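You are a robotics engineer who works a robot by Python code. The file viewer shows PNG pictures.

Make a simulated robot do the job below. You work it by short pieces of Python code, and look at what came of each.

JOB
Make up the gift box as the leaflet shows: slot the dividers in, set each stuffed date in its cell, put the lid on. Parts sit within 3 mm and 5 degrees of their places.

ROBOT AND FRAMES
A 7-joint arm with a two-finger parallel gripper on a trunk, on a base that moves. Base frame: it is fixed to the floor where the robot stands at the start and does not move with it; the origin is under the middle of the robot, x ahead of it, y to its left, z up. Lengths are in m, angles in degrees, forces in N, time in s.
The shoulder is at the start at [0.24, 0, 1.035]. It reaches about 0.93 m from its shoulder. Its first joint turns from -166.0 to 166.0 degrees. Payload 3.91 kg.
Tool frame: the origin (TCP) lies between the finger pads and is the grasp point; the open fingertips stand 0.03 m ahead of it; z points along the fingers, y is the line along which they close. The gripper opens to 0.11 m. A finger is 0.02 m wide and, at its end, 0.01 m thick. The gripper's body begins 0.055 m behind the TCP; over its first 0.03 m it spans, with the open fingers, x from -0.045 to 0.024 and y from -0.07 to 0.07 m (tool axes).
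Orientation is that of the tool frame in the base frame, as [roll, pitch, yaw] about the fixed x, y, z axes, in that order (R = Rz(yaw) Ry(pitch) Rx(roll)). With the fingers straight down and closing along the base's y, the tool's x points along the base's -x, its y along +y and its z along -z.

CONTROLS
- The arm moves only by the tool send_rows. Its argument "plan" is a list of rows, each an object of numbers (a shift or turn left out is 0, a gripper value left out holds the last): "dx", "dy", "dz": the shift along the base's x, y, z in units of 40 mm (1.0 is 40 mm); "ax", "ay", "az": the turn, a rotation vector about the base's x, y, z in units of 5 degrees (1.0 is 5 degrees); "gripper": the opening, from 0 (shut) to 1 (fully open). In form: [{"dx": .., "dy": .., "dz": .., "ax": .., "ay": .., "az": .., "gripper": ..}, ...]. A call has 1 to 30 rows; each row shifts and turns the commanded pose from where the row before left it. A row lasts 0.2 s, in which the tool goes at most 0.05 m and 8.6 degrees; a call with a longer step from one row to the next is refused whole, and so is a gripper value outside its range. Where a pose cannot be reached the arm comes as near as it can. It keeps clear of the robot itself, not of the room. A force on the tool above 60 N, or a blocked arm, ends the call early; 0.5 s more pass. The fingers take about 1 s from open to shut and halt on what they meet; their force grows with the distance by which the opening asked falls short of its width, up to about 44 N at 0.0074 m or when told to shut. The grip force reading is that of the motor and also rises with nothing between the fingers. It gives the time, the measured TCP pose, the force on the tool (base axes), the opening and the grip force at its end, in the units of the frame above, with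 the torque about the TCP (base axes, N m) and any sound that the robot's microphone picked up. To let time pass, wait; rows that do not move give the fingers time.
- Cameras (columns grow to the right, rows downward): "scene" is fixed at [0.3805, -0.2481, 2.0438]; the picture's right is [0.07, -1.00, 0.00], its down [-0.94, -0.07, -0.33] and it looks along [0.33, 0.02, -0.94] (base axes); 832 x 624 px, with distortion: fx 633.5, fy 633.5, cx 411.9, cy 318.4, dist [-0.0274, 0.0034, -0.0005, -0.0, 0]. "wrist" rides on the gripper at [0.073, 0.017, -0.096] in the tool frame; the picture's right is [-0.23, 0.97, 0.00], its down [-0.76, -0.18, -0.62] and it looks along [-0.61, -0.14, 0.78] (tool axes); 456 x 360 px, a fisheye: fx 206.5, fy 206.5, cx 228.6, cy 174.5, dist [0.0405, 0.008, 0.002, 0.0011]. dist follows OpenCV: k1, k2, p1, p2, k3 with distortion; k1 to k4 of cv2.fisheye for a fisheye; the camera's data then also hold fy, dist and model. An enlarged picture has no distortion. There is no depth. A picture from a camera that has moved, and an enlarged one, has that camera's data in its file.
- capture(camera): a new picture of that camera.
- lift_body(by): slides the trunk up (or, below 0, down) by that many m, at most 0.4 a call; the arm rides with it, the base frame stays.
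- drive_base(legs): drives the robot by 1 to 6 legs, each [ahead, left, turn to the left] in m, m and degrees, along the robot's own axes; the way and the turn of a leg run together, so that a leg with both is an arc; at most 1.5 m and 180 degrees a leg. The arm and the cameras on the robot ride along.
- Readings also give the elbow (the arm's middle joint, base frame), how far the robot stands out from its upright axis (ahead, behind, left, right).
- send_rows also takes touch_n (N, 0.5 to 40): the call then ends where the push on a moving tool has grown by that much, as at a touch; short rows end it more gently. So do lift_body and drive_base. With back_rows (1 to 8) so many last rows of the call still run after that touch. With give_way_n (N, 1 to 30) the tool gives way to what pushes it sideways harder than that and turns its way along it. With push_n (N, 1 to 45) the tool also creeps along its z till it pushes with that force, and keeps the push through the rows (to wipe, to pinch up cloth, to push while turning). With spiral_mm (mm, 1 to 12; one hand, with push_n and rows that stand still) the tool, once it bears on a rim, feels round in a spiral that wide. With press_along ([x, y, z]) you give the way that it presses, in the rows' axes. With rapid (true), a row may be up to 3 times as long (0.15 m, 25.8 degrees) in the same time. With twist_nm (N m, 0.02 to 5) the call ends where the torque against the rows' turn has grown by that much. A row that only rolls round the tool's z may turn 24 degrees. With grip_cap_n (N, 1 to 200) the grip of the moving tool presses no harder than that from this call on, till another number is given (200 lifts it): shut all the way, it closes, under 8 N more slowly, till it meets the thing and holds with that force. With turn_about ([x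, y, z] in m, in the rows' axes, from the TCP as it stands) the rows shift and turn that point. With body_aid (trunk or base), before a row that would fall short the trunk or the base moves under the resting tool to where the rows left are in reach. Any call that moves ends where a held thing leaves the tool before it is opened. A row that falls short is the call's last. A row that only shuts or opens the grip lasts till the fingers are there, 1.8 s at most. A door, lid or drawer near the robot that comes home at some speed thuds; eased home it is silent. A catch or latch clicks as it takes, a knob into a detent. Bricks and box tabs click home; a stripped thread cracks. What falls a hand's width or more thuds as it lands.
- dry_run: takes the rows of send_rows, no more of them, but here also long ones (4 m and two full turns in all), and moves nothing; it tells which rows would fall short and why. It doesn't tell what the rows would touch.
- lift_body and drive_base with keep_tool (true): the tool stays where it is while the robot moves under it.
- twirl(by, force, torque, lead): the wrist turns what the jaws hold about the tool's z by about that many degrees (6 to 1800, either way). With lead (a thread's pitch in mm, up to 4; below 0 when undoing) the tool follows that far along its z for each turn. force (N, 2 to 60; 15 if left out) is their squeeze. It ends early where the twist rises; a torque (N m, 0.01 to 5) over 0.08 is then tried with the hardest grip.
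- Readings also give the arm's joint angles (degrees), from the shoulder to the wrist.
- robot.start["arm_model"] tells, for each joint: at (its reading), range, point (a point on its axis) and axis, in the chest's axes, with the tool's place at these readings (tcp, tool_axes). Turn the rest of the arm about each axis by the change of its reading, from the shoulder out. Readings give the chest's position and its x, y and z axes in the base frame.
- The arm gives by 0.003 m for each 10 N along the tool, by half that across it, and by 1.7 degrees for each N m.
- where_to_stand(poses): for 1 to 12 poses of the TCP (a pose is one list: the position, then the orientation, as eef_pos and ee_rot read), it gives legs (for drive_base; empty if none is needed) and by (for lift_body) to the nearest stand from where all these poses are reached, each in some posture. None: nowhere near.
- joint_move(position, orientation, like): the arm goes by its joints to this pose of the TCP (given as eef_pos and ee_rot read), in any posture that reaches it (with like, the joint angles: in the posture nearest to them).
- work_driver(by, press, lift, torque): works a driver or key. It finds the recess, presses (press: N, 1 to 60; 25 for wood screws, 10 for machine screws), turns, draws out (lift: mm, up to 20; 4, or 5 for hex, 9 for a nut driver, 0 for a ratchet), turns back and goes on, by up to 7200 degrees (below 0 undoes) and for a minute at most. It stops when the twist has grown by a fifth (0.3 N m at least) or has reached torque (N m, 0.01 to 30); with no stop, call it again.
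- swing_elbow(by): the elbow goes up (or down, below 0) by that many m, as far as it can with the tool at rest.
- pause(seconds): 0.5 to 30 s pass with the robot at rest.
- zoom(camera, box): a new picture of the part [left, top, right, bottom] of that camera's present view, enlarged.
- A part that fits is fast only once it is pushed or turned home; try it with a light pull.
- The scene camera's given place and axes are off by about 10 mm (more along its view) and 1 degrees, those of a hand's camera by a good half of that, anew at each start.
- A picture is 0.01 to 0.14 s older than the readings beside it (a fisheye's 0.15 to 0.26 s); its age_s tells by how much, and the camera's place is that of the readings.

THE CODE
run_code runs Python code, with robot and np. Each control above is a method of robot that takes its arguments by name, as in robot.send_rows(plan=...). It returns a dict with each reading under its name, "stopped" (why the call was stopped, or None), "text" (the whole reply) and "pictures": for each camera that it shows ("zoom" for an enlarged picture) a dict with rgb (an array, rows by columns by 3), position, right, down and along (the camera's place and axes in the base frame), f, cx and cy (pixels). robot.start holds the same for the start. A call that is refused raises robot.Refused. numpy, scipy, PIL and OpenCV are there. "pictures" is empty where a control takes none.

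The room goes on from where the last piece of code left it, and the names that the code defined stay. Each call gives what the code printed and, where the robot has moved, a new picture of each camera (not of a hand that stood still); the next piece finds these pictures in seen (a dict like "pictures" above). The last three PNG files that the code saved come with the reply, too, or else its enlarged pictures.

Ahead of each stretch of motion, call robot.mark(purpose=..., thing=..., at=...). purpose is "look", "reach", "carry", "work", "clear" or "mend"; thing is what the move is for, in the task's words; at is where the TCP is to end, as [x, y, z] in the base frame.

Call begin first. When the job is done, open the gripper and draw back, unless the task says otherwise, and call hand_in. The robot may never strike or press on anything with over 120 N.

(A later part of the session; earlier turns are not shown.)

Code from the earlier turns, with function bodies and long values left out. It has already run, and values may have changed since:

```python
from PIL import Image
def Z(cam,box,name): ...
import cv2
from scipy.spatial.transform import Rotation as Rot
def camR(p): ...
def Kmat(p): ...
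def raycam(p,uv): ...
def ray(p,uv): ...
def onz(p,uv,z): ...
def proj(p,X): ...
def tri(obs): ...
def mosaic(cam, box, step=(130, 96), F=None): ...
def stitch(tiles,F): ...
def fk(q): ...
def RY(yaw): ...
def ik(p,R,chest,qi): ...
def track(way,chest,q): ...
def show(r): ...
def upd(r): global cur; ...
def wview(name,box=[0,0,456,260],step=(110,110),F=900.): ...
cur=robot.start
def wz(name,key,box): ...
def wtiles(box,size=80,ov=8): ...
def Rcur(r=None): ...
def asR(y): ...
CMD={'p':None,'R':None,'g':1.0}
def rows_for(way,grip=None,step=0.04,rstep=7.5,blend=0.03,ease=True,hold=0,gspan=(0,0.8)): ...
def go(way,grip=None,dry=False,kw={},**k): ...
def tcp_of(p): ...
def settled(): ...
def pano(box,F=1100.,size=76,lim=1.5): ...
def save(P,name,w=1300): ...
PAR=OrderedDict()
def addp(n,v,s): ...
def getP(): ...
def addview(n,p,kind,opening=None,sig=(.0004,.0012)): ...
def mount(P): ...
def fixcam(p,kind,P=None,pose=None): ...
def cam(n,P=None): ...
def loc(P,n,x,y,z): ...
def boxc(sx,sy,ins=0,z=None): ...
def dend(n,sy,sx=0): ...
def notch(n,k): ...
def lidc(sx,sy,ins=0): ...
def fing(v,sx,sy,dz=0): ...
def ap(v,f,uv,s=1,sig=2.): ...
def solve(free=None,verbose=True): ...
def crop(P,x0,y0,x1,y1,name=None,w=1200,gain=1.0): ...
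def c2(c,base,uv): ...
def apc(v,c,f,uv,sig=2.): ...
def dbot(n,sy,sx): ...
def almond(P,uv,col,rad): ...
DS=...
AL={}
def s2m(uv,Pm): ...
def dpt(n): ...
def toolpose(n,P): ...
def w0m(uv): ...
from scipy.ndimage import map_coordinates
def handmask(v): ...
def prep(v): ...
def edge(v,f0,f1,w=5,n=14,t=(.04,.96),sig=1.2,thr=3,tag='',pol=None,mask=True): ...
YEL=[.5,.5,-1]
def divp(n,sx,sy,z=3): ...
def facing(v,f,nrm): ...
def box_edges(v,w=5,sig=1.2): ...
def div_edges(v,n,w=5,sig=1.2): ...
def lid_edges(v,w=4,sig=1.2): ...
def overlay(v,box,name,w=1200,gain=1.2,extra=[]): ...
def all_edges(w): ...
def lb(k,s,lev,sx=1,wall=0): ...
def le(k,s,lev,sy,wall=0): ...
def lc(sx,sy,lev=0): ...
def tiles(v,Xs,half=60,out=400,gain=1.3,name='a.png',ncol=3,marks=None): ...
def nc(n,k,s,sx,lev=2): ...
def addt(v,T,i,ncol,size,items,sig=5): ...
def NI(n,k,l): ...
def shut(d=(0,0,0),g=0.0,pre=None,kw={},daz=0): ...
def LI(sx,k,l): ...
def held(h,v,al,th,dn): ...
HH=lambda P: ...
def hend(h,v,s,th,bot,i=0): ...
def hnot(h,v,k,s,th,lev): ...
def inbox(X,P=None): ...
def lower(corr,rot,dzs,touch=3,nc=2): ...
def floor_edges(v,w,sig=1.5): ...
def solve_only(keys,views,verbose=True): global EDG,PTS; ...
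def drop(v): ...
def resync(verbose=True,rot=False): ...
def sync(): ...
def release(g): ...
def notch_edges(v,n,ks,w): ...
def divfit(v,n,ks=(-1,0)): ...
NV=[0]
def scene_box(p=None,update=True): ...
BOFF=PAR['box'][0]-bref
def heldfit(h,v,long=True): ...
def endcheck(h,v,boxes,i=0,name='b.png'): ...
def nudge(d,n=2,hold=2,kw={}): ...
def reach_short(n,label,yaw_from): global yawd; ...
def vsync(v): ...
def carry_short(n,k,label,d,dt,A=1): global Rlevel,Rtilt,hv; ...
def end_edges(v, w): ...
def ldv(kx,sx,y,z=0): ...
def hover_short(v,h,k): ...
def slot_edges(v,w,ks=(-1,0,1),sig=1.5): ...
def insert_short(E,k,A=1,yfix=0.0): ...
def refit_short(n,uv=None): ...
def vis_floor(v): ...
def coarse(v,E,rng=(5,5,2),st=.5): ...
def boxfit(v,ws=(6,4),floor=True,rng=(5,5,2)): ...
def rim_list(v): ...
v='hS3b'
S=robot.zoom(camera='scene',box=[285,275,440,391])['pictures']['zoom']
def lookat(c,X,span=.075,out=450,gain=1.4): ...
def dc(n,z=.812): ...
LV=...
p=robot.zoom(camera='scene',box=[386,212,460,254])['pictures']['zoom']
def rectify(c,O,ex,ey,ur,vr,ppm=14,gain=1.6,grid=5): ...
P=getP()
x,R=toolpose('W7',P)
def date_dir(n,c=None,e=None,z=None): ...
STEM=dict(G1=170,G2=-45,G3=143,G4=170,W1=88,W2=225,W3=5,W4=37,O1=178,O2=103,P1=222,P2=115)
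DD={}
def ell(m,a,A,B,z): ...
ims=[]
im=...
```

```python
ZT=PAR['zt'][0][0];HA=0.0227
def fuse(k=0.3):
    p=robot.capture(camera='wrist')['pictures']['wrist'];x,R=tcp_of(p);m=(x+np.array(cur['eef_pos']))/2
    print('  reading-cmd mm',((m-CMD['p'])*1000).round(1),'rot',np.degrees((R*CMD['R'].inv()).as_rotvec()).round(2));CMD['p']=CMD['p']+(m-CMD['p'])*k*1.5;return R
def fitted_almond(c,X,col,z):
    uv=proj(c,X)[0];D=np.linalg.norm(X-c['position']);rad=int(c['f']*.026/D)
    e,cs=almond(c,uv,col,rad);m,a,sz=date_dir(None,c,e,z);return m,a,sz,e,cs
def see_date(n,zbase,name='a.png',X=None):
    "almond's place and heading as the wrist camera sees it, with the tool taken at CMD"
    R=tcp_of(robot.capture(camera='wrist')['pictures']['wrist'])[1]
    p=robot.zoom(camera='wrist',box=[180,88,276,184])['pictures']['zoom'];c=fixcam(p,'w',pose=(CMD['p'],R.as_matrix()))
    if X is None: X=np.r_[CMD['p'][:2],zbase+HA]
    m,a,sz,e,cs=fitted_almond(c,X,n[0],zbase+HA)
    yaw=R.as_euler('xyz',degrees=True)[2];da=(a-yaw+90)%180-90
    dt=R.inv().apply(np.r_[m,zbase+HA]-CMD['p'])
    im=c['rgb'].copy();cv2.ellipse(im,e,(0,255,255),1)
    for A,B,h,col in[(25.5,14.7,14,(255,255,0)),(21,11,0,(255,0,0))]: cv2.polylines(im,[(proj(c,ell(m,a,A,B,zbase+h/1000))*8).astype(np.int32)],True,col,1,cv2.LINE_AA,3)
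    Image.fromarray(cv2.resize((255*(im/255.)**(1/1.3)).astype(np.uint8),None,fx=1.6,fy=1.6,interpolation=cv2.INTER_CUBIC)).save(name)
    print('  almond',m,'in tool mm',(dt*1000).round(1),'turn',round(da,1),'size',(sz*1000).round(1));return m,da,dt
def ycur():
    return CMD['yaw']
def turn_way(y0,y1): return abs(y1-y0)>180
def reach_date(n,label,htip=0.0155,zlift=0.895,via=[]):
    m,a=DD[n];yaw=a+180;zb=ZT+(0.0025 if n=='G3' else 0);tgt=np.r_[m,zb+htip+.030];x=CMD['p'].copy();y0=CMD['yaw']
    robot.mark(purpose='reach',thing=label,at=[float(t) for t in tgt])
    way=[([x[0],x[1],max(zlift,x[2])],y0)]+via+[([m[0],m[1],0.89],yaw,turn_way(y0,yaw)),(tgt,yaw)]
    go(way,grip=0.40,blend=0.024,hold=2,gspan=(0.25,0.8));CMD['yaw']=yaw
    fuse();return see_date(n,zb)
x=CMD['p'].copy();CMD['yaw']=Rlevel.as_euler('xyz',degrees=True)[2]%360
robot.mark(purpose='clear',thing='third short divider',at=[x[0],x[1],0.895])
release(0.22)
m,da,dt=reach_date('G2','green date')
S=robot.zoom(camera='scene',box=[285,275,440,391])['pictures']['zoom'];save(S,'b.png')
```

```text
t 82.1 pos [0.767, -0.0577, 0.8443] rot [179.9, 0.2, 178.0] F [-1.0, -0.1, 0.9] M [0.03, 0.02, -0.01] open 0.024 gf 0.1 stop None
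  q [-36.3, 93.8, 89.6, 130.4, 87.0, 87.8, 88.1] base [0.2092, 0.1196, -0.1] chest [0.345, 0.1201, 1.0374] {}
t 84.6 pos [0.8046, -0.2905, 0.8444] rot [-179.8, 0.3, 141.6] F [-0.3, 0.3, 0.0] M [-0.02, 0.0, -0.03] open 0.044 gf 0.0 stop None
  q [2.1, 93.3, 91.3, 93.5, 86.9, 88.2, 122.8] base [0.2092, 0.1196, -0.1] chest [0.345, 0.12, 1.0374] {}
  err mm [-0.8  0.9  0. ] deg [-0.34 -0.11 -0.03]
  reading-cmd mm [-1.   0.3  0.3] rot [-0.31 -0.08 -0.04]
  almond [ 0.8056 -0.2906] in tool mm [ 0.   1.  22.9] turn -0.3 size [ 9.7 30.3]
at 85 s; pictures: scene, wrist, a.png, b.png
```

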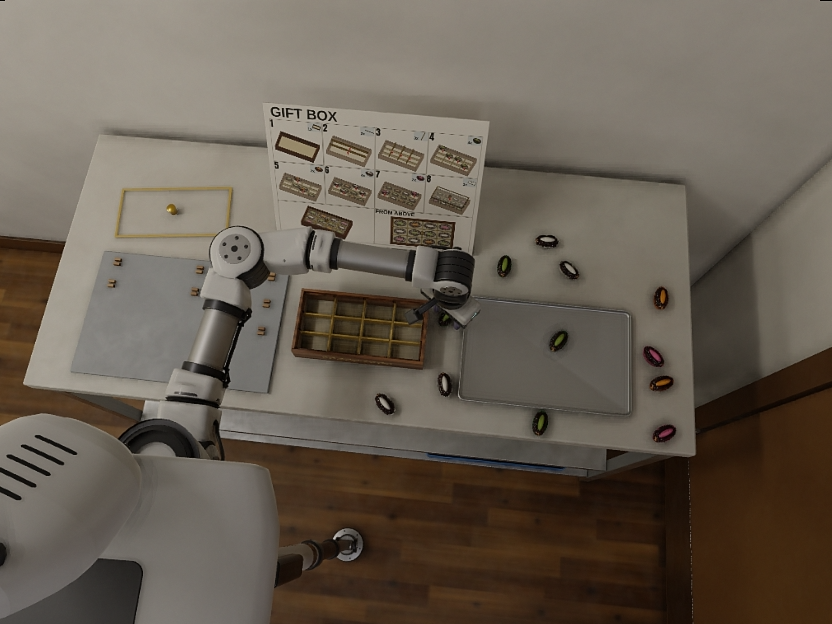

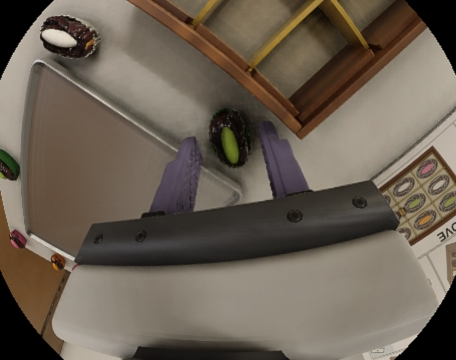

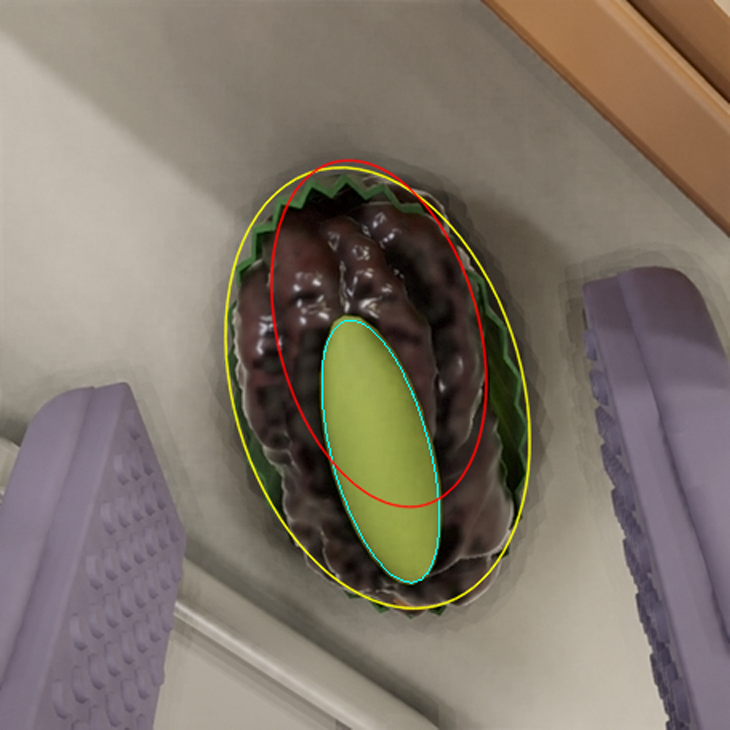

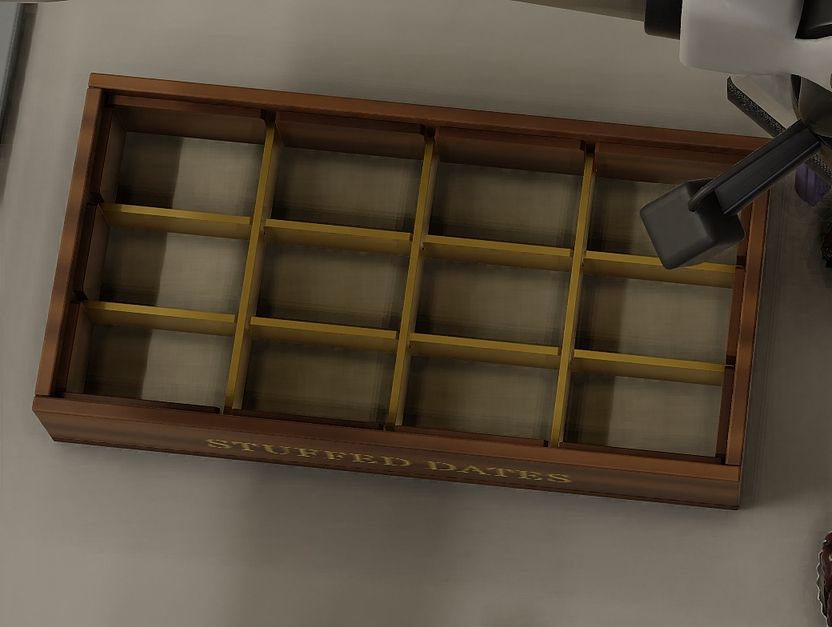

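```python
PAR['box'][0]=scene_box(S,False)+BOFF;print(PAR['box'][0])
def pinch(dt,da=0,cap=5):
    d=CMD['R'].apply([dt[0] if abs(dt[0])>.0012 else 0,dt[1],0]);d[2]=0
    if np.linalg.norm(d)<.0005: d=d*0
    if abs(da)<1: da=0
    r=shut(d,0.0,pre=0.33,kw=dict(grip_cap_n=cap),daz=da);CMD['yaw']+=da;return r
r=pinch(dt,da)
m,da,dt=see_date('G2',ZT)
```

```text
box [ 765.2 -118.8  -38.1] moved [-0.  -0.5  2.2]
[ 0.7652 -0.1189 -0.0372]
t 88.3 pos [0.8046, -0.29, 0.8449] rot [-179.8, 0.3, 141.6] F [0.0, -0.5, 0.2] M [0.01, 0.02, 0.01] open 0.0215 gf 5.2 stop None
  q [1.8, 93.3, 91.2, 93.7, 86.9, 88.2, 122.9] base [0.2092, 0.1196, -0.1] chest [0.345, 0.1201, 1.0374] {}
  almond [ 0.8055 -0.2903] in tool mm [ 0.3  0.1 22.9] turn -0.8 size [ 8.7 31.6]
at 88 s; pictures: scene, wrist, a.png
```

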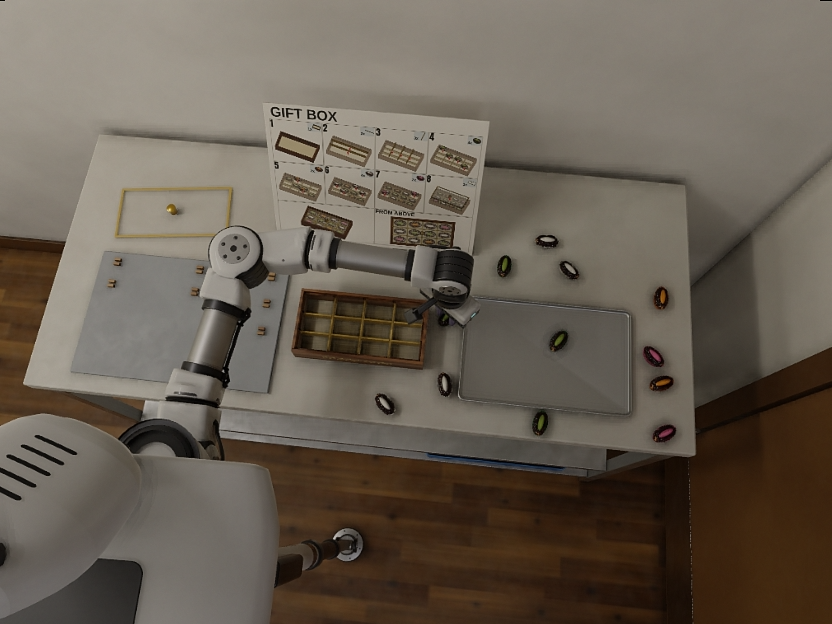

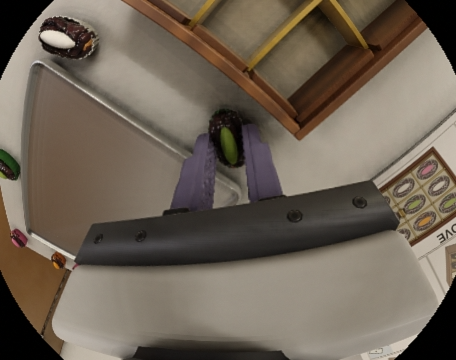

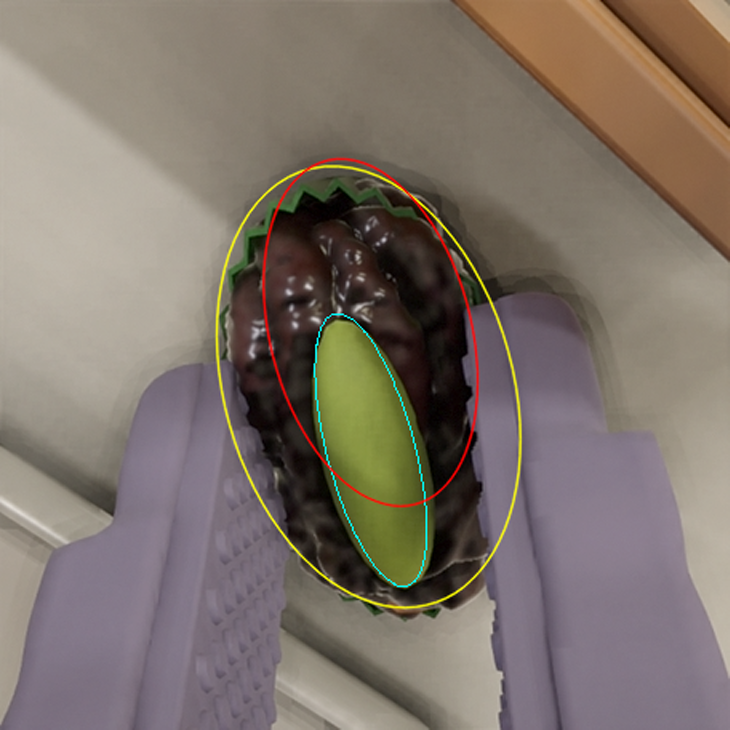

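```python
def almond(P,uv,col,rad):
    u,v=int(uv[0]),int(uv[1]);x0,y0=max(0,u-rad),max(0,v-rad);im=P['rgb'][y0:v+rad,x0:u+rad].astype(float)
    im=cv2.GaussianBlur(im,(0,0),1.0);k0=max(2,rad//30)
    c=np.median(im[v-y0-k0:v-y0+k0+1,u-x0-k0:u-x0+k0+1].reshape(-1,3),0)
    ch=im/(im.sum(2,keepdims=True)+1e-6);m=(np.linalg.norm(ch-c/c.sum(),axis=2)<dict(G=.13,O=.12,P=.08,W=.045)[col])&(im.sum(2)>dict(G=.3,O=.4,P=.45,W=.45)[col]*c.sum())
    k=max(3,rad//12)|1
    m=cv2.morphologyEx(m.astype(np.uint8),cv2.MORPH_OPEN,cv2.getStructuringElement(cv2.MORPH_ELLIPSE,(k,k)))
    n,l=cv2.connectedComponents(m);m=(l==l[v-y0,u-x0])
    cs=max(cv2.findContours(m.astype(np.uint8),cv2.RETR_EXTERNAL,cv2.CHAIN_APPROX_NONE)[0],key=len)
    pts=cs[:,0].astype(np.float32);e=cv2.fitEllipse(pts)
    for it in range(4):   # drop contour points far from the ellipse
        a=np.radians(e[2]);q=(pts-e[0])@np.array([[np.cos(a),-np.sin(a)],[np.sin(a),np.cos(a)]])/(np.array(e[1])/2);rr=np.abs(np.linalg.norm(q,axis=1)-1)
        e=cv2.fitEllipse(pts[rr<max(np.percentile(rr,75),.02)])
    return ((e[0][0]+x0,e[0][1]+y0),e[1],e[2]),cs[:,0]+[x0,y0]
m,da,dt=see_date('G2',ZT)
def grid_list(v):
    P=getP();cb=inbox(cam(v)['position']);o=[]
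    def gp(x,y): return lambda P:loc(P,'box',x,y,P['lin'][3]+HH(P)-.0005)
    for k in(-1,0,1):
        y=k*P['lin'][5];s=np.sign(y-cb[1]);o.append((gp(-.05,y+s*.0015),gp(.05,y+s*.0015)))
    return o
def boxfit2(v,rng=(4,4,1)):
    PAR['v_'+v][0][:]=0;PAR['v_'+v][2][:3]=[.002,.002,.001]
    E=rim_list(v);G=grid_list(v);F=vis_floor(v);b=coarse(v,E+G+F,rng)
    for i,w in enumerate((6,4)):
        drop(v)
        for f0,f1 in E: edge(v,f0,f1,w,n=24,tag='rim',pol=[.1,.4,.9],thr=2.5)
        for f0,f1 in F: edge(v,f0,f1,w,n=24,tag='floor',pol=[.1,.4,.9],thr=2.5,sig=2.5)
        for f0,f1 in G: edge(v,f0,f1,w,n=20,tag='grid',pol=YEL,thr=2,sig=2.5)
        solve_only(['v_'+v],[v],verbose=i==1)
    x,R=toolpose(v,getP());print('  coarse',b[1],'tool in box',inbox(x)*1000,Rot.from_matrix(R).as_euler('xyz',degrees=True).round(2))
CELL={}
def carry_date(n,cell,label,dt,da,dx=0.0,htip=0.0155):
    P=getP();CELL[n]=cell;yaw=270+np.degrees(P['box'][2])-da;x=CMD['p'].copy();y0=CMD['yaw']
    hover=loc(P,'box',cell[0]/1000+dx/1000,cell[1]/1000,0.8405+htip+.03);o=asR(yaw).apply([dt[0],dt[1],0]);hover[:2]-=o[:2]
    robot.mark(purpose='carry',thing=label,at=[float(hover[0]),float(hover[1]),0.859 if cell[0]==0 else 0.868])
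    go([([x[0],x[1],0.907],y0),([hover[0],hover[1],0.909],yaw,turn_way(y0,yaw)),(hover,yaw)],blend=0.02,hold=2);CMD['yaw']=yaw
    return hover_date(n,dt)
def hover_date(n,dt):
    fuse();NV[0]+=1;v='d%d'%NV[0];addview(v,pano([110,0,350,200]),'w',cur['opening'],sig=(.001,.0015));boxfit2(v)
    P=getP();x,R=toolpose(v,P);c=cam(v);X=x+R@[dt[0],dt[1],dt[2]]
    m,a,sz,e,cs=fitted_almond(c,X,n[0],X[2]);A=np.r_[m,X[2]];da=(a-np.degrees(P['box'][2]))%180-90
    ab=inbox(A)*1000;print('  almond in box',ab,'off cell',ab[:2]-CELL[n],'turn',round(da,1),'in tool',(R.T@(A-x)*1000).round(1),'size',(sz*1000).round(1))
    cr=overlay(v,(0,100,1900,1800),'a.png',1100);im=np.array(Image.open('a.png'))
    for A_,B_,h,col in[(25.5,14.7,14,(255,255,0)),(15.3,4.9,22.7,(0,0,255))]: cv2.polylines(im,[(proj(cr,ell(m,a,A_,B_,X[2]+(h-22.7)/1000))*8).astype(np.int32)],True,col,1,cv2.LINE_AA,3)
    Image.fromarray(im).save('a.png');vsync(v);return ab,da
ab,da=carry_date('G2',(0,-30.45),'green date',dt,da)
```

```text
almond [ 0.8059 -0.2905] in tool mm [-0.1  0.2 22.9] turn -0.7 size [ 9.9 31.1]
t 92.9 pos [0.7646, -0.15, 0.8852] rot [180.0, 0.2, -91.6] F [-0.2, -0.5, 0.0] M [-0.02, 0.01, 0.01] open 0.0215 gf 5.5 stop None
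  q [-20.5, 104.2, 90.1, 120.0, 77.7, 83.1, -7.1] base [0.2092, 0.1196, -0.1] chest [0.3459, 0.1192, 1.0399] {}
  err mm [ 0.3 -0.5 -0.8] deg [ 0.2  -0.01 -0.19]
  reading-cmd mm [ 0.  -0.5 -0.5] rot [ 0.12 -0.09 -0.19]
v_d8 [ 0.7  0.2  0.   1.  -0.4  0.9] +- [0.1 0.1 0.1 1.3 1.4 0.8]
[('rim', 12, 0.0, 0.1), ('rim', 14, 0.3, 0.4), ('rim', 13, 0.1, 0.4), ('floor', 10, 0.5, 0.3), ('floor', 15, 0.7, 1.7), ('floor', 10, -1.7, 1.3), ('grid', 20, -1.3, 0.6)] []
  coarse (np.float64(0.5), np.float64(0.0), np.float64(0.0)) tool in box [  0.7968 -30.7763 885.8314] [-179.89    0.18  -91.55]
  almond in box [  3.8595 -15.6132 862.8895] off cell [ 3.8595 14.8368] turn -5.0 in tool [-15.1  -3.2  23. ] size [23.1 55.7]
  vision tcp [ 0.7649 -0.1497  0.8858] vs cmd [0.5 0.  0.1]
at 93 s; pictures: scene, wrist, a.png
```

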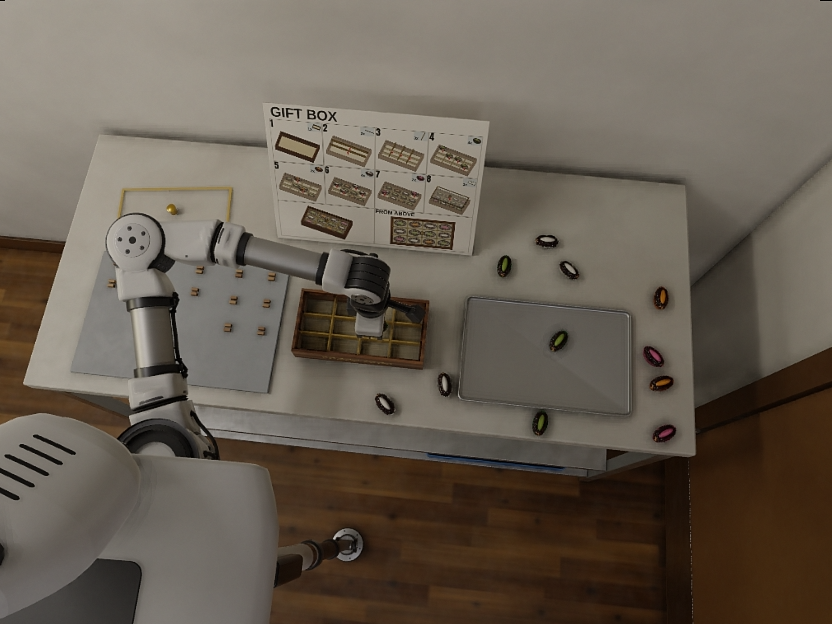

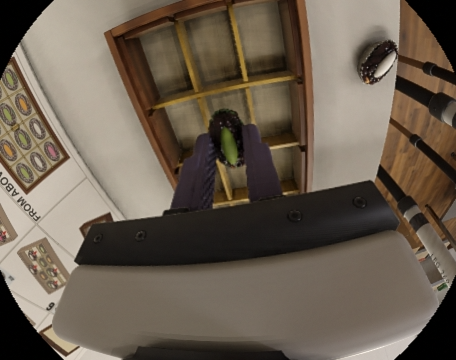

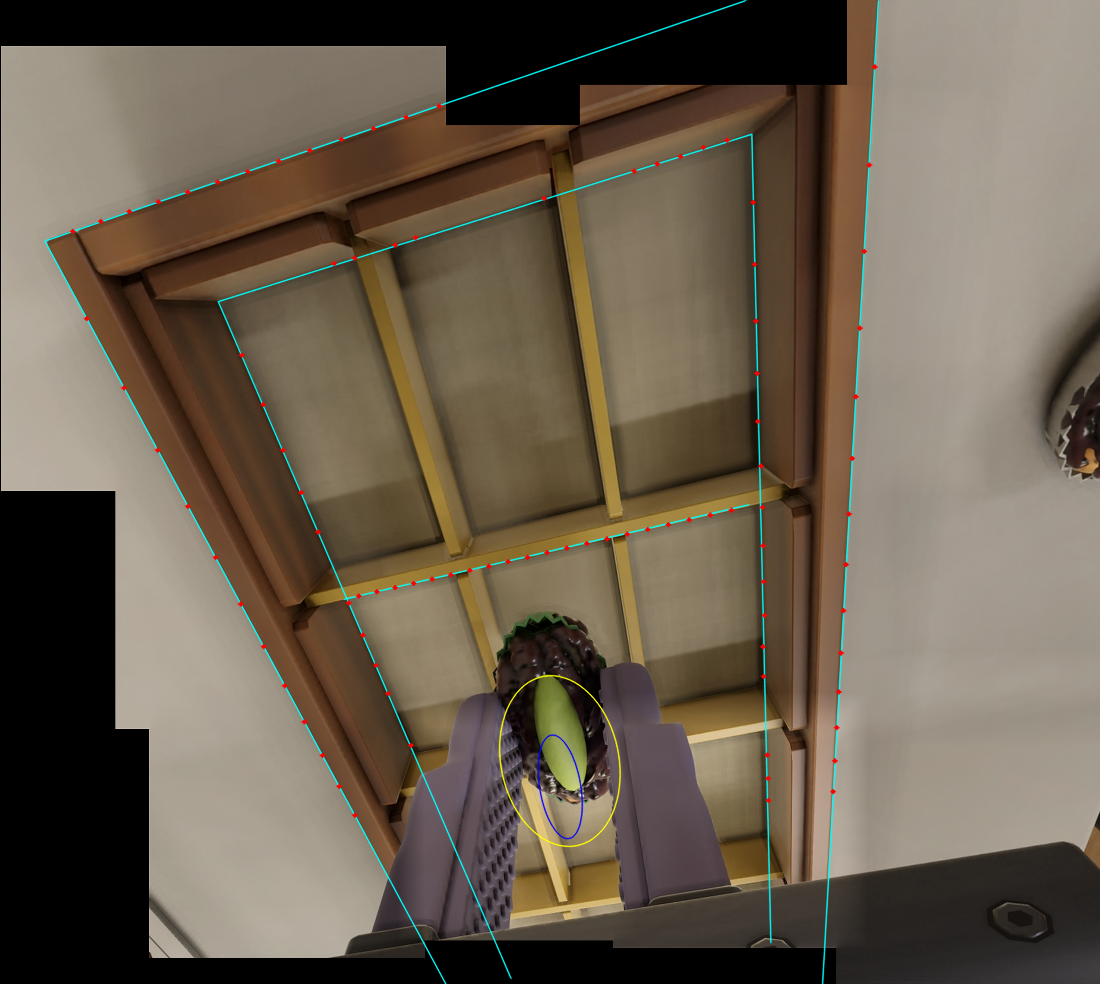

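```python
def robust_ell(pts):
    pts=pts.astype(np.float32);e=cv2.fitEllipse(pts)
    for it in range(5):
        a=np.radians(e[2]);q=(pts-e[0])@np.array([[np.cos(a),-np.sin(a)],[np.sin(a),np.cos(a)]])/(np.array(e[1])/2);rr=np.abs(np.linalg.norm(q,axis=1)-1)
        e=cv2.fitEllipse(pts[rr<max(np.percentile(rr,75),.03)])
    return e
def fitted_almond(c,X,col,z,a0=None):
    "X: expected middle; a0: expected heading"
    g=cv2.GaussianBlur(c['rgb'].astype(np.float32),(0,0),1.0)
    f=g[...,1] if col in 'GW' else (g[...,0] if col=='O' else (g[...,0]+g[...,2])/2)
    if col=='G': f=g[...,1]-.5*g[...,2]
    if col=='O': f=g[...,0]-.5*g[...,2]
    f=np.log(np.maximum(f,0)+25)
    smp=lambda U:map_coordinates(f,[U[...,1],U[...,0]],order=1,mode='nearest')
    if a0 is None: a0=CMD['yaw']
    best=(-9,None)
    for da in(-12,-6,0,6,12):
        Ei,Eo=ell(np.zeros(2),a0+da,13.5,3.6,0)[::2],ell(np.zeros(2),a0+da,17.3,6.6,0)[::2]
        for dx in np.arange(-6,6.1,1):
            for dy in np.arange(-6,6.1,1):
                o=np.array([X[0]+dx/1000,X[1]+dy/1000,z]);s=(smp(proj(c,Ei+o))-smp(proj(c,Eo+o))).mean()
                if s>best[0]: best=(s,o[:2],a0+da)
    m,a=best[1:]
    for it in range(2):
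        Ui,Uo=proj(c,ell(m,a,13,2.8,z)),proj(c,ell(m,a,17.8,7.2,z));t=np.linspace(0,1,60)
        pr=smp(Ui[:,None]+(Uo-Ui)[:,None]*t[None,:,None]);gr=pr[:,:-6]-pr[:,6:];i=gr.argmax(1)
        pts=Ui+(Uo-Ui)*t[i+3][:,None];pts=pts[gr.max(1)>.3*np.median(gr.max(1))]
        e=robust_ell(pts);m,a,sz=date_dir(None,c,e,z)
    return m,a,sz,e,pts
def hover_meas(n,dt,v):
    P=getP();x,R=toolpose(v,P);c=cam(v);X=x+R@[dt[0],dt[1],dt[2]]
    m,a,sz,e,cs=fitted_almond(c,X,n[0],X[2]);A=np.r_[m,X[2]];da=(a-np.degrees(P['box'][2]))%180-90
    ab=inbox(A)*1000;print('  almond in box',ab,'off cell',ab[:2]-CELL[n],'turn',round(da,1),'in tool',(R.T@(A-x)*1000).round(1),'size',(sz*1000).round(1))
    cr=overlay(v,(0,100,1900,1800),'a.png',1100);im=np.array(Image.open('a.png'))
    for A_,B_,h,col in[(25.5,14.7,14,(255,255,0)),(15.3,4.9,22.7,(0,0,255))]: cv2.polylines(im,[(proj(cr,ell(m,a,A_,B_,X[2]+(h-22.7)/1000))*8).astype(np.int32)],True,col,1,cv2.LINE_AA,3)
    Image.fromarray(im).save('a.png');return ab,da
def hover_date(n,dt):
    global v
    fuse();NV[0]+=1;v='d%d'%NV[0];addview(v,pano([110,0,350,200]),'w',cur['opening'],sig=(.001,.0015));boxfit2(v);vsync(v)
    return hover_meas(n,dt,v)
ab,da=hover_meas('G2',dt,'d8')
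```

```text
almond in box [  0.5879 -30.4002 862.8895] off cell [0.5879 0.0498] turn -0.1 in tool [-0.3  0.2 22.9] size [10.2 31. ]
at 93 s; pictures: a.png
```

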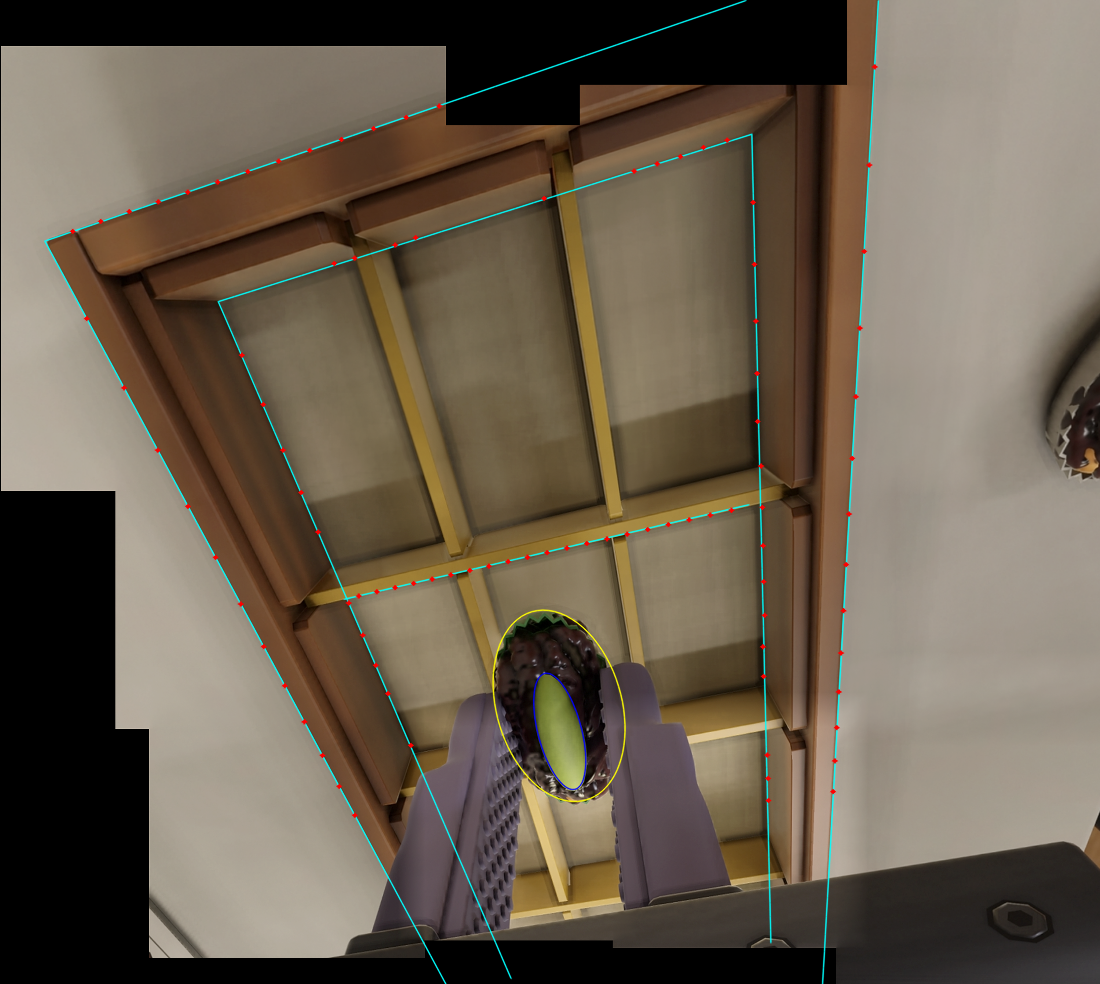

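```python
def set_date(n,ab,da,zend,dxoff=0.0,gopen=None,touch=2):
    P=getP();Rb=Rot.from_euler('z',P['box'][2]);c=np.array(CELL[n])+[dxoff,0]-ab[:2];c[np.abs(c)<.4]=0
    d=Rb.apply([c[0],c[1],0]);D=(CMD['p'][2]-zend)*1000
    dz=[3.,4.]+[(D-7-4)/4]*4+[2.5,1.5] if D>22 else [2.,3.]+[(D-5-3.5)/3]*3+[2.2,1.3]
    rows=[dict(dx=(d[0]/80 if i<2 else 0.),dy=(d[1]/80 if i<2 else 0.),dz=-z/40,az=(-da/10 if (i<2 and abs(da)>1.2) else 0.)) for i,z in enumerate(dz)]+[dict(dx=0.)]
    r=upd(robot.send_rows(plan=rows,touch_n=touch))
    CMD['p']=CMD['p']+np.array([d[0],d[1],-D])/1000
    if abs(da)>1.2: CMD['yaw']-=da;CMD['R']=asR(CMD['yaw'])
    if r['stopped']: CMD['p'][2]=(r['eef_pos'][2]+tcp_of(robot.capture(camera='wrist')['pictures']['wrist'])[0][2])/2
    fuse();return r
def let_go(n,label,extra=.0045):
    x=CMD['p'];robot.mark(purpose='clear',thing=label,at=[float(x[0]),float(x[1]),0.895])
    r=release((cur['opening']+extra)/.11)
def seen_in_cell(n,name='a.png'):
    global v
    NV[0]+=1;v='d%d'%NV[0];addview(v,pano([110,0,350,200]),'w',cur['opening'],sig=(.001,.0015));boxfit2(v);vsync(v)
    P=getP();x,R=toolpose(v,P);X=loc(P,'box',CELL[n][0]/1000,CELL[n][1]/1000,P['lin'][3]+HA)
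    return hover_meas(n,R.T@(X-x),v)
r=set_date('G2',ab,da,0.8587)
if not r['stopped'] or r['eef_pos'][2]<0.861:
    let_go('G2','green date');seen_in_cell('G2')
```

```text
t 94.8 pos [0.7647, -0.1487, 0.859] rot [180.0, 0.2, -91.6] F [-0.3, -0.4, -0.6] M [0.01, 0.03, 0.01] open 0.0215 gf 5.4 stop None
  q [-20.1, 102.5, 93.3, 120.5, 80.8, 81.2, -7.7] base [0.2092, 0.1196, -0.1] chest [0.346, 0.1192, 1.0398] {}
  reading-cmd mm [1.  0.1 1.1] rot [ 0.27 -0.07 -0.12]
t 95.4 pos [0.7646, -0.1488, 0.859] rot [180.0, 0.2, -91.6] F [-0.3, 0.4, 0.0] M [0.0, 0.02, 0.02] open 0.0264 gf 0.1 stop None
  q [-20.1, 102.5, 93.3, 120.5, 80.8, 81.2, -7.7] base [0.2092, 0.1196, -0.1] chest [0.3459, 0.1192, 1.0399] {}
v_d9 [-0.8  0.9 -1.3 -0.6 -0.4 -0.7] +- [0.1 0.1 0.1 1.2 1.4 0.8]
[('rim', 10, 0.2, 0.0), ('rim', 12, 0.2, 0.2), ('rim', 10, -0.0, 0.3), ('floor', 10, 1.2, 0.4), ('floor', 13, -0.2, 2.1), ('floor', 13, -1.5, 0.7), ('grid', 20, -1.1, 0.4), ('grid', 6, -3.1, 0.1)] []
  coarse (np.float64(-0.5), np.float64(1.0), np.float64(-1.0)) tool in box [  0.8912 -30.6067 859.3887] [-179.9     0.24  -91.58]
  vision tcp [ 0.765  -0.1495  0.8594] vs cmd [0.3 0.1 0.2]
  almond in box [  1.3906 -26.9179 830.3437] off cell [1.3906 3.5321] turn -0.3 in tool [-3.6 -0.5 29.1] size [10.7 32.3]
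at 95 s; pictures: scene, wrist, a.png
```

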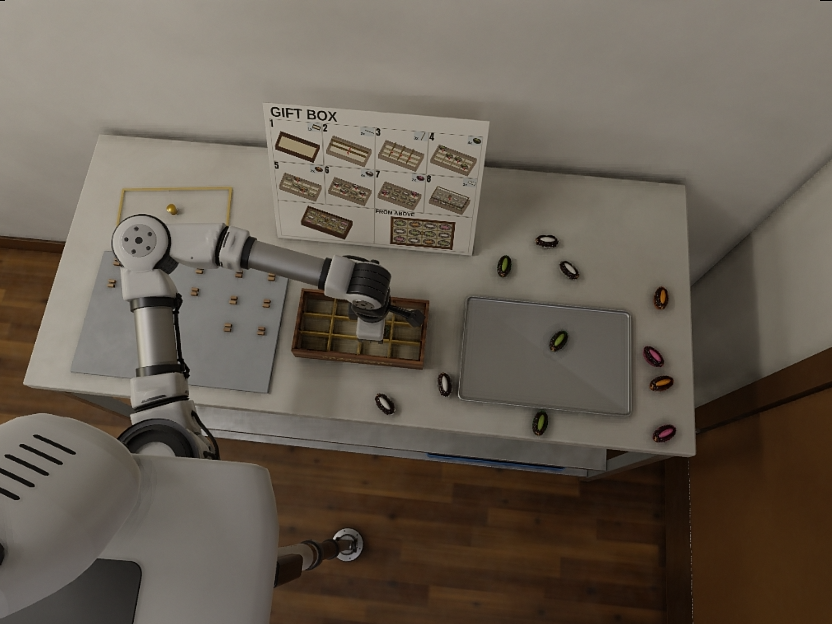

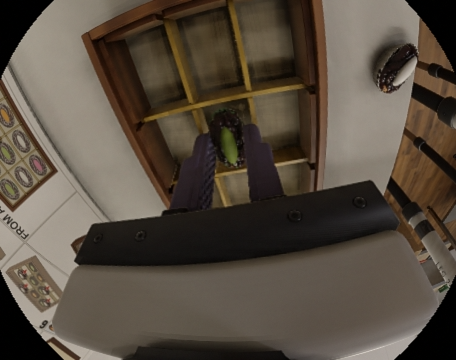

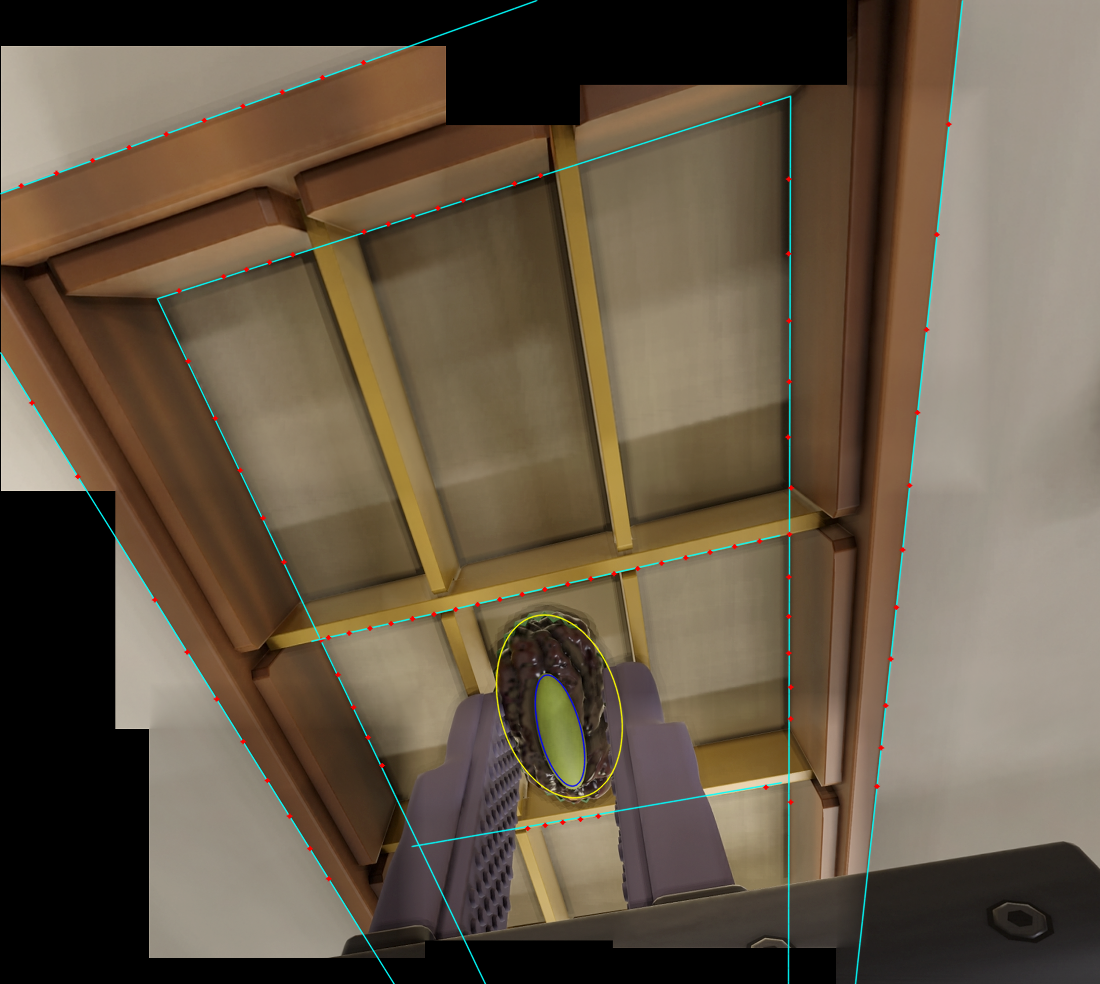

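```python
for bx,by in[(0.12,-0.33),(0.13,-0.30)]:
    ch=np.array([bx+.137,by,1.038]);q=np.array(cur['joint angles']);print('stand',bx,by)
    qb,e=ik(np.array([.765,-.118,.87]),RY(268),ch,np.array([-70,95,90,110,85,85,50.]))
    for c in[(.80,-.028),(.723,-.207),(.73,-.026)]:
        qq,e=ik(np.r_[c,.87],RY(268),ch,qb);print(' cell',c,qq.round(0),round(e,1))
    for n,(m,a) in DD.items():
        if n=='G2': continue
        q=qb.copy()
        for s in np.linspace(0,1,6)[1:]:
            q,e=ik(np.r_[(1-s)*np.array([.765,-.118])+s*m,.9 if s<1 else .845],RY(268+s*(a+180-268)),ch,q)
        print(' ',n,round(a+180),q.round(0),round(e,1),(fk(q)[2][3]+ch).round(2))
```

```text
stand 0.12 -0.33
 cell (0.8, -0.028) [-82.  96.  90.  95.  84.  90.  79.] 0.0
 cell (0.723, -0.207) [-82.  98.  88. 126.  83.  87.  48.] 0.0
 cell (0.73, -0.026) [-93.  96.  89. 108.  84.  89.  78.] 0.0
  G1 349 [-35.  99.  98.  86.  80.  83. -39.] 0.0 [ 0.67 -0.15  1.09]
  G3 325 [-32. 103.  97. 114.  80.  78. -46.] 0.0 [ 0.67 -0.17  1.12]
  G4 346 [-40. 111.  94. 145.  81.  71. -89.] 0.0 [ 0.64 -0.14  1.16]
  W1 269 [-16.  94.  95.  62.  84.  88.  45.] 0.0 [ 0.71 -0.26  1.06]
  W2 404 [ -17.  102.  103.   77.   75.   80. -102.] 0.0 [ 0.71 -0.26  1.1 ]
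  W3 191 [-78.  93.  89. 141.  87.  89. 106.] 0.0 [0.47 0.01 1.06]
  W4 224 [-102.   92.   88.  142.   87.   89.   96.] 0.0 [0.32 0.03 1.05]
  O1 353 [  8.  98. 101.  61.  78.  84. -61.] 0.0 [ 0.71 -0.41  1.08]
  O2 291 [ -0. 101.  98. 100.  80.  80. -29.] 0.0 [ 0.71 -0.36  1.1 ]
  P1 401 [  -1.  107.  105.   94.   73.   75. -130.] 0.0 [ 0.7  -0.36  1.13]
  P2 300 [  4. 106.  99. 113.  78.  76. -53.] 0.0 [ 0.7  -0.39  1.13]
stand 0.13 -0.3
 cell (0.8, -0.028) [-83.  96.  90. 101.  84.  89.  74.] 0.0
 cell (0.723, -0.207) [-80.  98.  87. 130.  82.  87.  42.] 0.0
 cell (0.73, -0.026) [-94.  96.  88. 113.  84.  89.  73.] 0.0
  G1 349 [-33. 100.  98.  88.  80.  82. -43.] 0.0 [ 0.69 -0.14  1.09]
  G3 325 [-27. 104.  97. 113.  80.  78. -49.] 0.0 [ 0.69 -0.17  1.12]
  G4 346 [-33. 111.  95. 143.  81.  71. -94.] 0.0 [ 0.67 -0.14  1.16]
  W1 269 [-14.  94.  95.  63.  84.  88.  42.] 0.0 [ 0.72 -0.25  1.06]
  W2 404 [ -14.  102.  104.   77.   75.   80. -104.] 0.0 [ 0.72 -0.25  1.11]
  W3 191 [-73.  93.  89. 143.  87.  89.  99.] 0.0 [0.51 0.03 1.06]
  W4 224 [-99.  92.  88. 146.  87.  89.  89.] 0.0 [0.34 0.06 1.05]
  O1 353 [ 12.  97. 101.  57.  78.  85. -61.] 0.0 [ 0.71 -0.41  1.08]
  O2 291 [  5. 101.  98.  96.  80.  81. -30.] 0.0 [ 0.72 -0.36  1.1 ]
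  P1 401 [   4.  107.  105.   90.   73.   75. -131.] 0.0 [ 0.71 -0.36  1.13]
  P2 300 [  9. 106. 100. 108.  78.  76. -54.] 0.0 [ 0.71 -0.39  1.13]
at 95 s; pictures: none, as the robot has not moved
```

```python
x=CMD['p'].copy()
go([([x[0],x[1],0.90],CMD['yaw'])],grip=0.34,gspan=(0.6,0.9),step=0.025)
robot.mark(purpose='reach',thing='green date',at=[float(DD['G3'][0][0]),float(DD['G3'][0][1]),0.847])
r=upd(robot.drive_base(legs=[[-0.12,-0.45,0]]))
r=upd(robot.pause(seconds=0.5))
p=robot.capture(camera='wrist')['pictures']['wrist'];xx,R=tcp_of(p);CMD['p']=(xx+np.array(cur['eef_pos']))/2
CMD['yaw']+=cur['robot x, y, heading'][2]+0.1;CMD['R']=asR(CMD['yaw']);print(xx,R.as_euler('xyz',degrees=True),CMD['yaw'])
def scene_check(names,name='b.png'):
    S=robot.zoom(camera='scene',box=[288,278,434,387])['pictures']['zoom'];c=fixcam(S,'s')
    b=scene_box(S,False)+BOFF;Pn=dict(getP());Pn['box']=b;im=(255*(S['rgb']/255.)**(1/1.35)).astype(np.uint8);out={}
    for n in names:
        z=Pn['lin'][3]+HA;X=loc(Pn,'box',CELL[n][0]/1000,CELL[n][1]/1000,z)
        m,a,sz,e,cs=fitted_almond(c,X,n[0],z,88.);ab=inbox(np.r_[m,z],Pn)*1000;da=(a-np.degrees(b[2]))%180-90
        print('  %s off cell %s turn %.1f size %s'%(n,(ab[:2]-CELL[n]).round(1),da,(sz*1000).round(1)));cv2.ellipse(im,e,(0,255,255),1);out[n]=(ab[:2]-CELL[n],da)
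    Image.fromarray(cv2.resize(im,None,fx=1.4,fy=1.4,interpolation=cv2.INTER_CUBIC)).save(name);return b,out
b,_=scene_check(['G2'])
```

```text
t 96.3 pos [0.764, -0.15, 0.8997] rot [-179.9, 0.3, -91.7] F [-0.6, 0.1, -0.9] M [-0.01, 0.01, 0.01] open 0.0371 gf 0.2 stop None
  q [-20.8, 105.3, 88.4, 119.8, 76.0, 84.0, -6.8] base [0.2092, 0.1196, -0.1] chest [0.3459, 0.1192, 1.0398] {}
  err mm [-1.  -0.5 -0.3] deg [ 0.3  -0.11 -0.29]
t 100.6 pos [0.643, -0.5976, 0.8996] rot [-179.9, 0.2, -91.6] F [-0.5, -0.1, -0.1] M [0.01, -0.01, 0.0] open 0.0371 gf 0.0 stop None
  q [-20.8, 105.3, 88.5, 119.8, 76.0, 84.0, -6.7] base [0.084, -0.3296, 0.1] chest [0.2255, -0.329, 1.0397] {}
t 101.1 pos [0.6429, -0.5977, 0.8996] rot [-180.0, 0.2, -91.6] F [-0.1, -0.6, -0.4] M [0.0, -0.03, -0.04] open 0.0371 gf 0.1 stop None
  q [-20.8, 105.2, 88.5, 119.8, 76.0, 84.0, -6.7] base [0.0839, -0.3297, 0.1] chest [0.2254, -0.329, 1.0397] {}
[ 0.6439 -0.5987  0.9006] [-179.9983    0.1624  -91.5722] 268.78751105610985
box [ 765.3 -118.8  -37.9] moved [ 0.   0.1 -0.7]
  G2 off cell [0.3 1.5] turn 0.1 size [10.8 31.2]
at 101 s; pictures: scene, wrist, b.png
```

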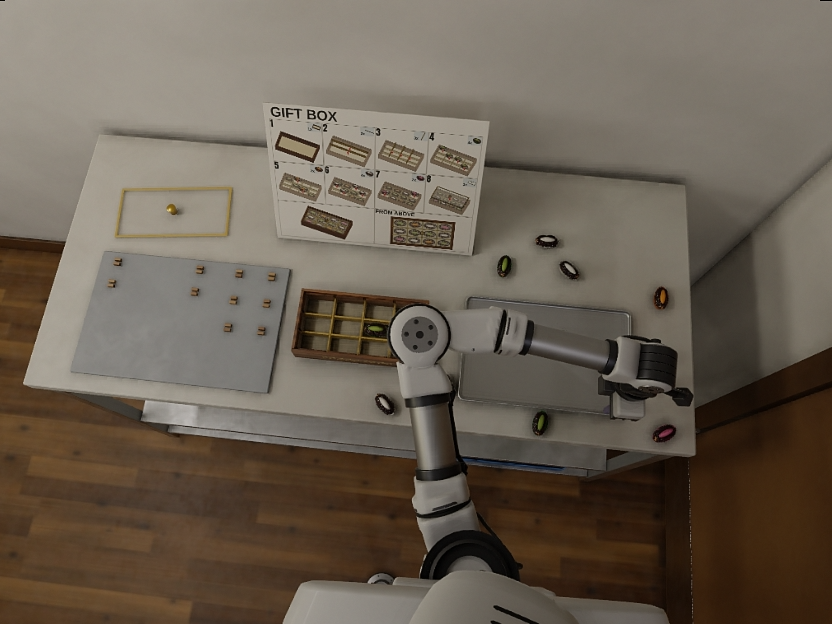

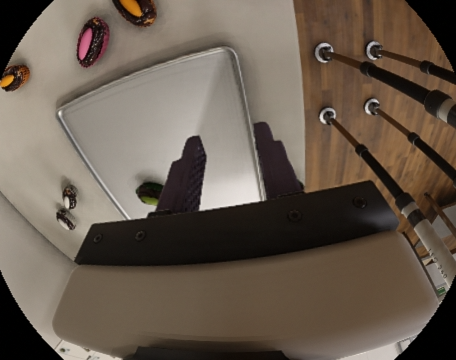

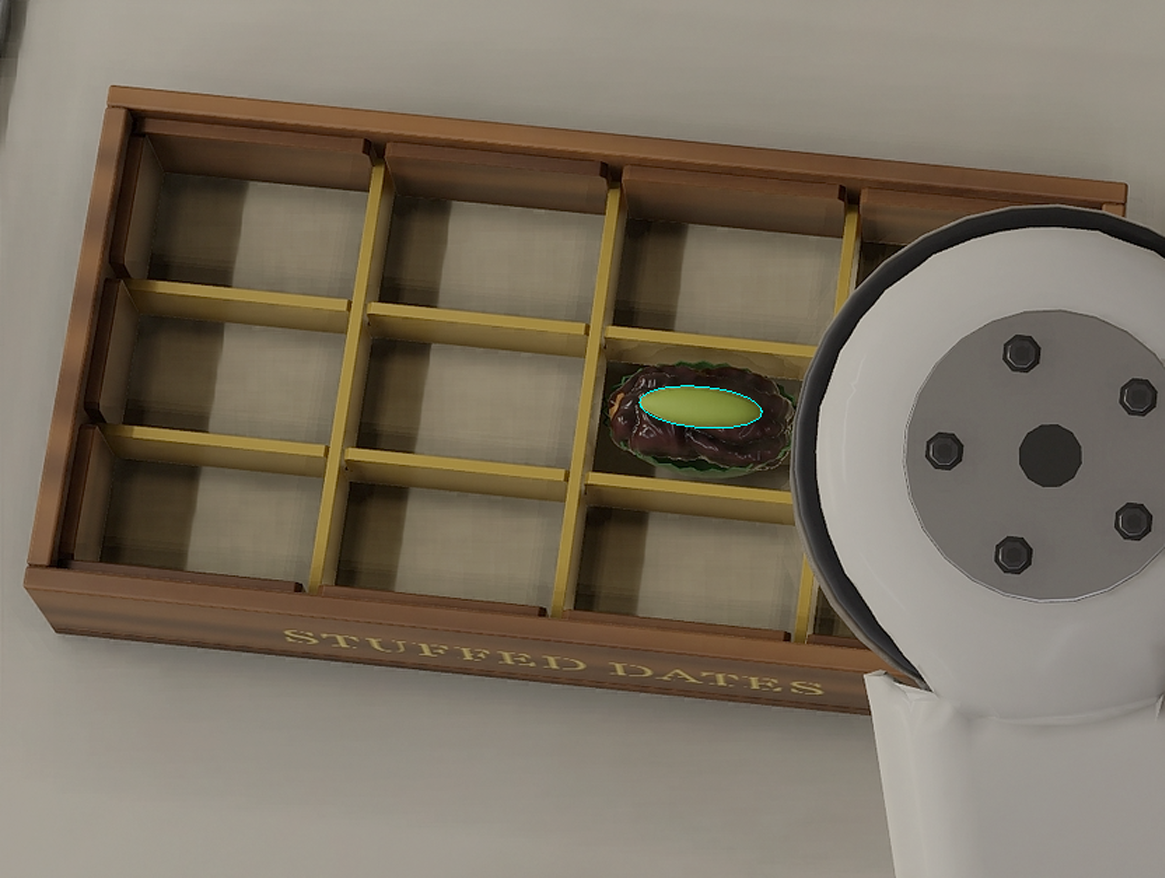

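```python
def reach_date(n,label,htip=0.0155,zlift=0.895,via=[],lift=True):
    m,a=DD[n];yaw=a+180;zb=ZT+(0.0025 if n=='G3' else 0);tgt=np.r_[m,zb+htip+.030];x=CMD['p'].copy();y0=CMD['yaw']
    robot.mark(purpose='reach',thing=label,at=[float(t) for t in tgt])
    way=([([x[0],x[1],max(zlift,x[2]+.001)],y0)] if lift else [])+via+[([m[0],m[1],0.89],yaw,turn_way(y0,yaw)),(tgt,yaw)]
    go(way,grip=0.35,blend=0.022,hold=2,gspan=(0.35,0.8));CMD['yaw']=yaw
    fuse();return see_date(n,zb)
def pinch(dt,da=0,cap=5):
    d=CMD['R'].apply([dt[0] if abs(dt[0])>.0015 else 0,dt[1],0]);d[2]=0
    if np.linalg.norm(d)<.0006: d=d*0
    if abs(da)<1.5: da=0
    r=shut(d,0.0,pre=0.27,kw=dict(grip_cap_n=cap),daz=da);CMD['yaw']+=da;return r
CMD['yaw']=268.6;CMD['R']=asR(268.6)
m,da,dt=reach_date('G3','green date',lift=False)
```

```text
t 104.4 pos [0.7694, -0.5173, 0.8469] rot [-180.0, 0.0, -35.0] F [-0.3, -0.3, 0.0] M [0.01, -0.02, 0.0] open 0.0363 gf 0.1 stop None
  q [-30.0, 104.0, 98.6, 107.7, 79.1, 77.9, -40.5] base [0.0839, -0.3297, 0.1] chest [0.2254, -0.329, 1.0397] {}
  err mm [ 2.5 -0.5  0. ] deg [ 0.   -0.   -0.33]
  reading-cmd mm [ 2.4 -0.2 -0.3] rot [ 0.1   0.03 -0.12]
  almond [ 0.7666 -0.5159] in tool mm [-1.6  0.  22.7] turn -0.4 size [10.5 31.5]
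at 104 s; pictures: scene, wrist, a.png
```

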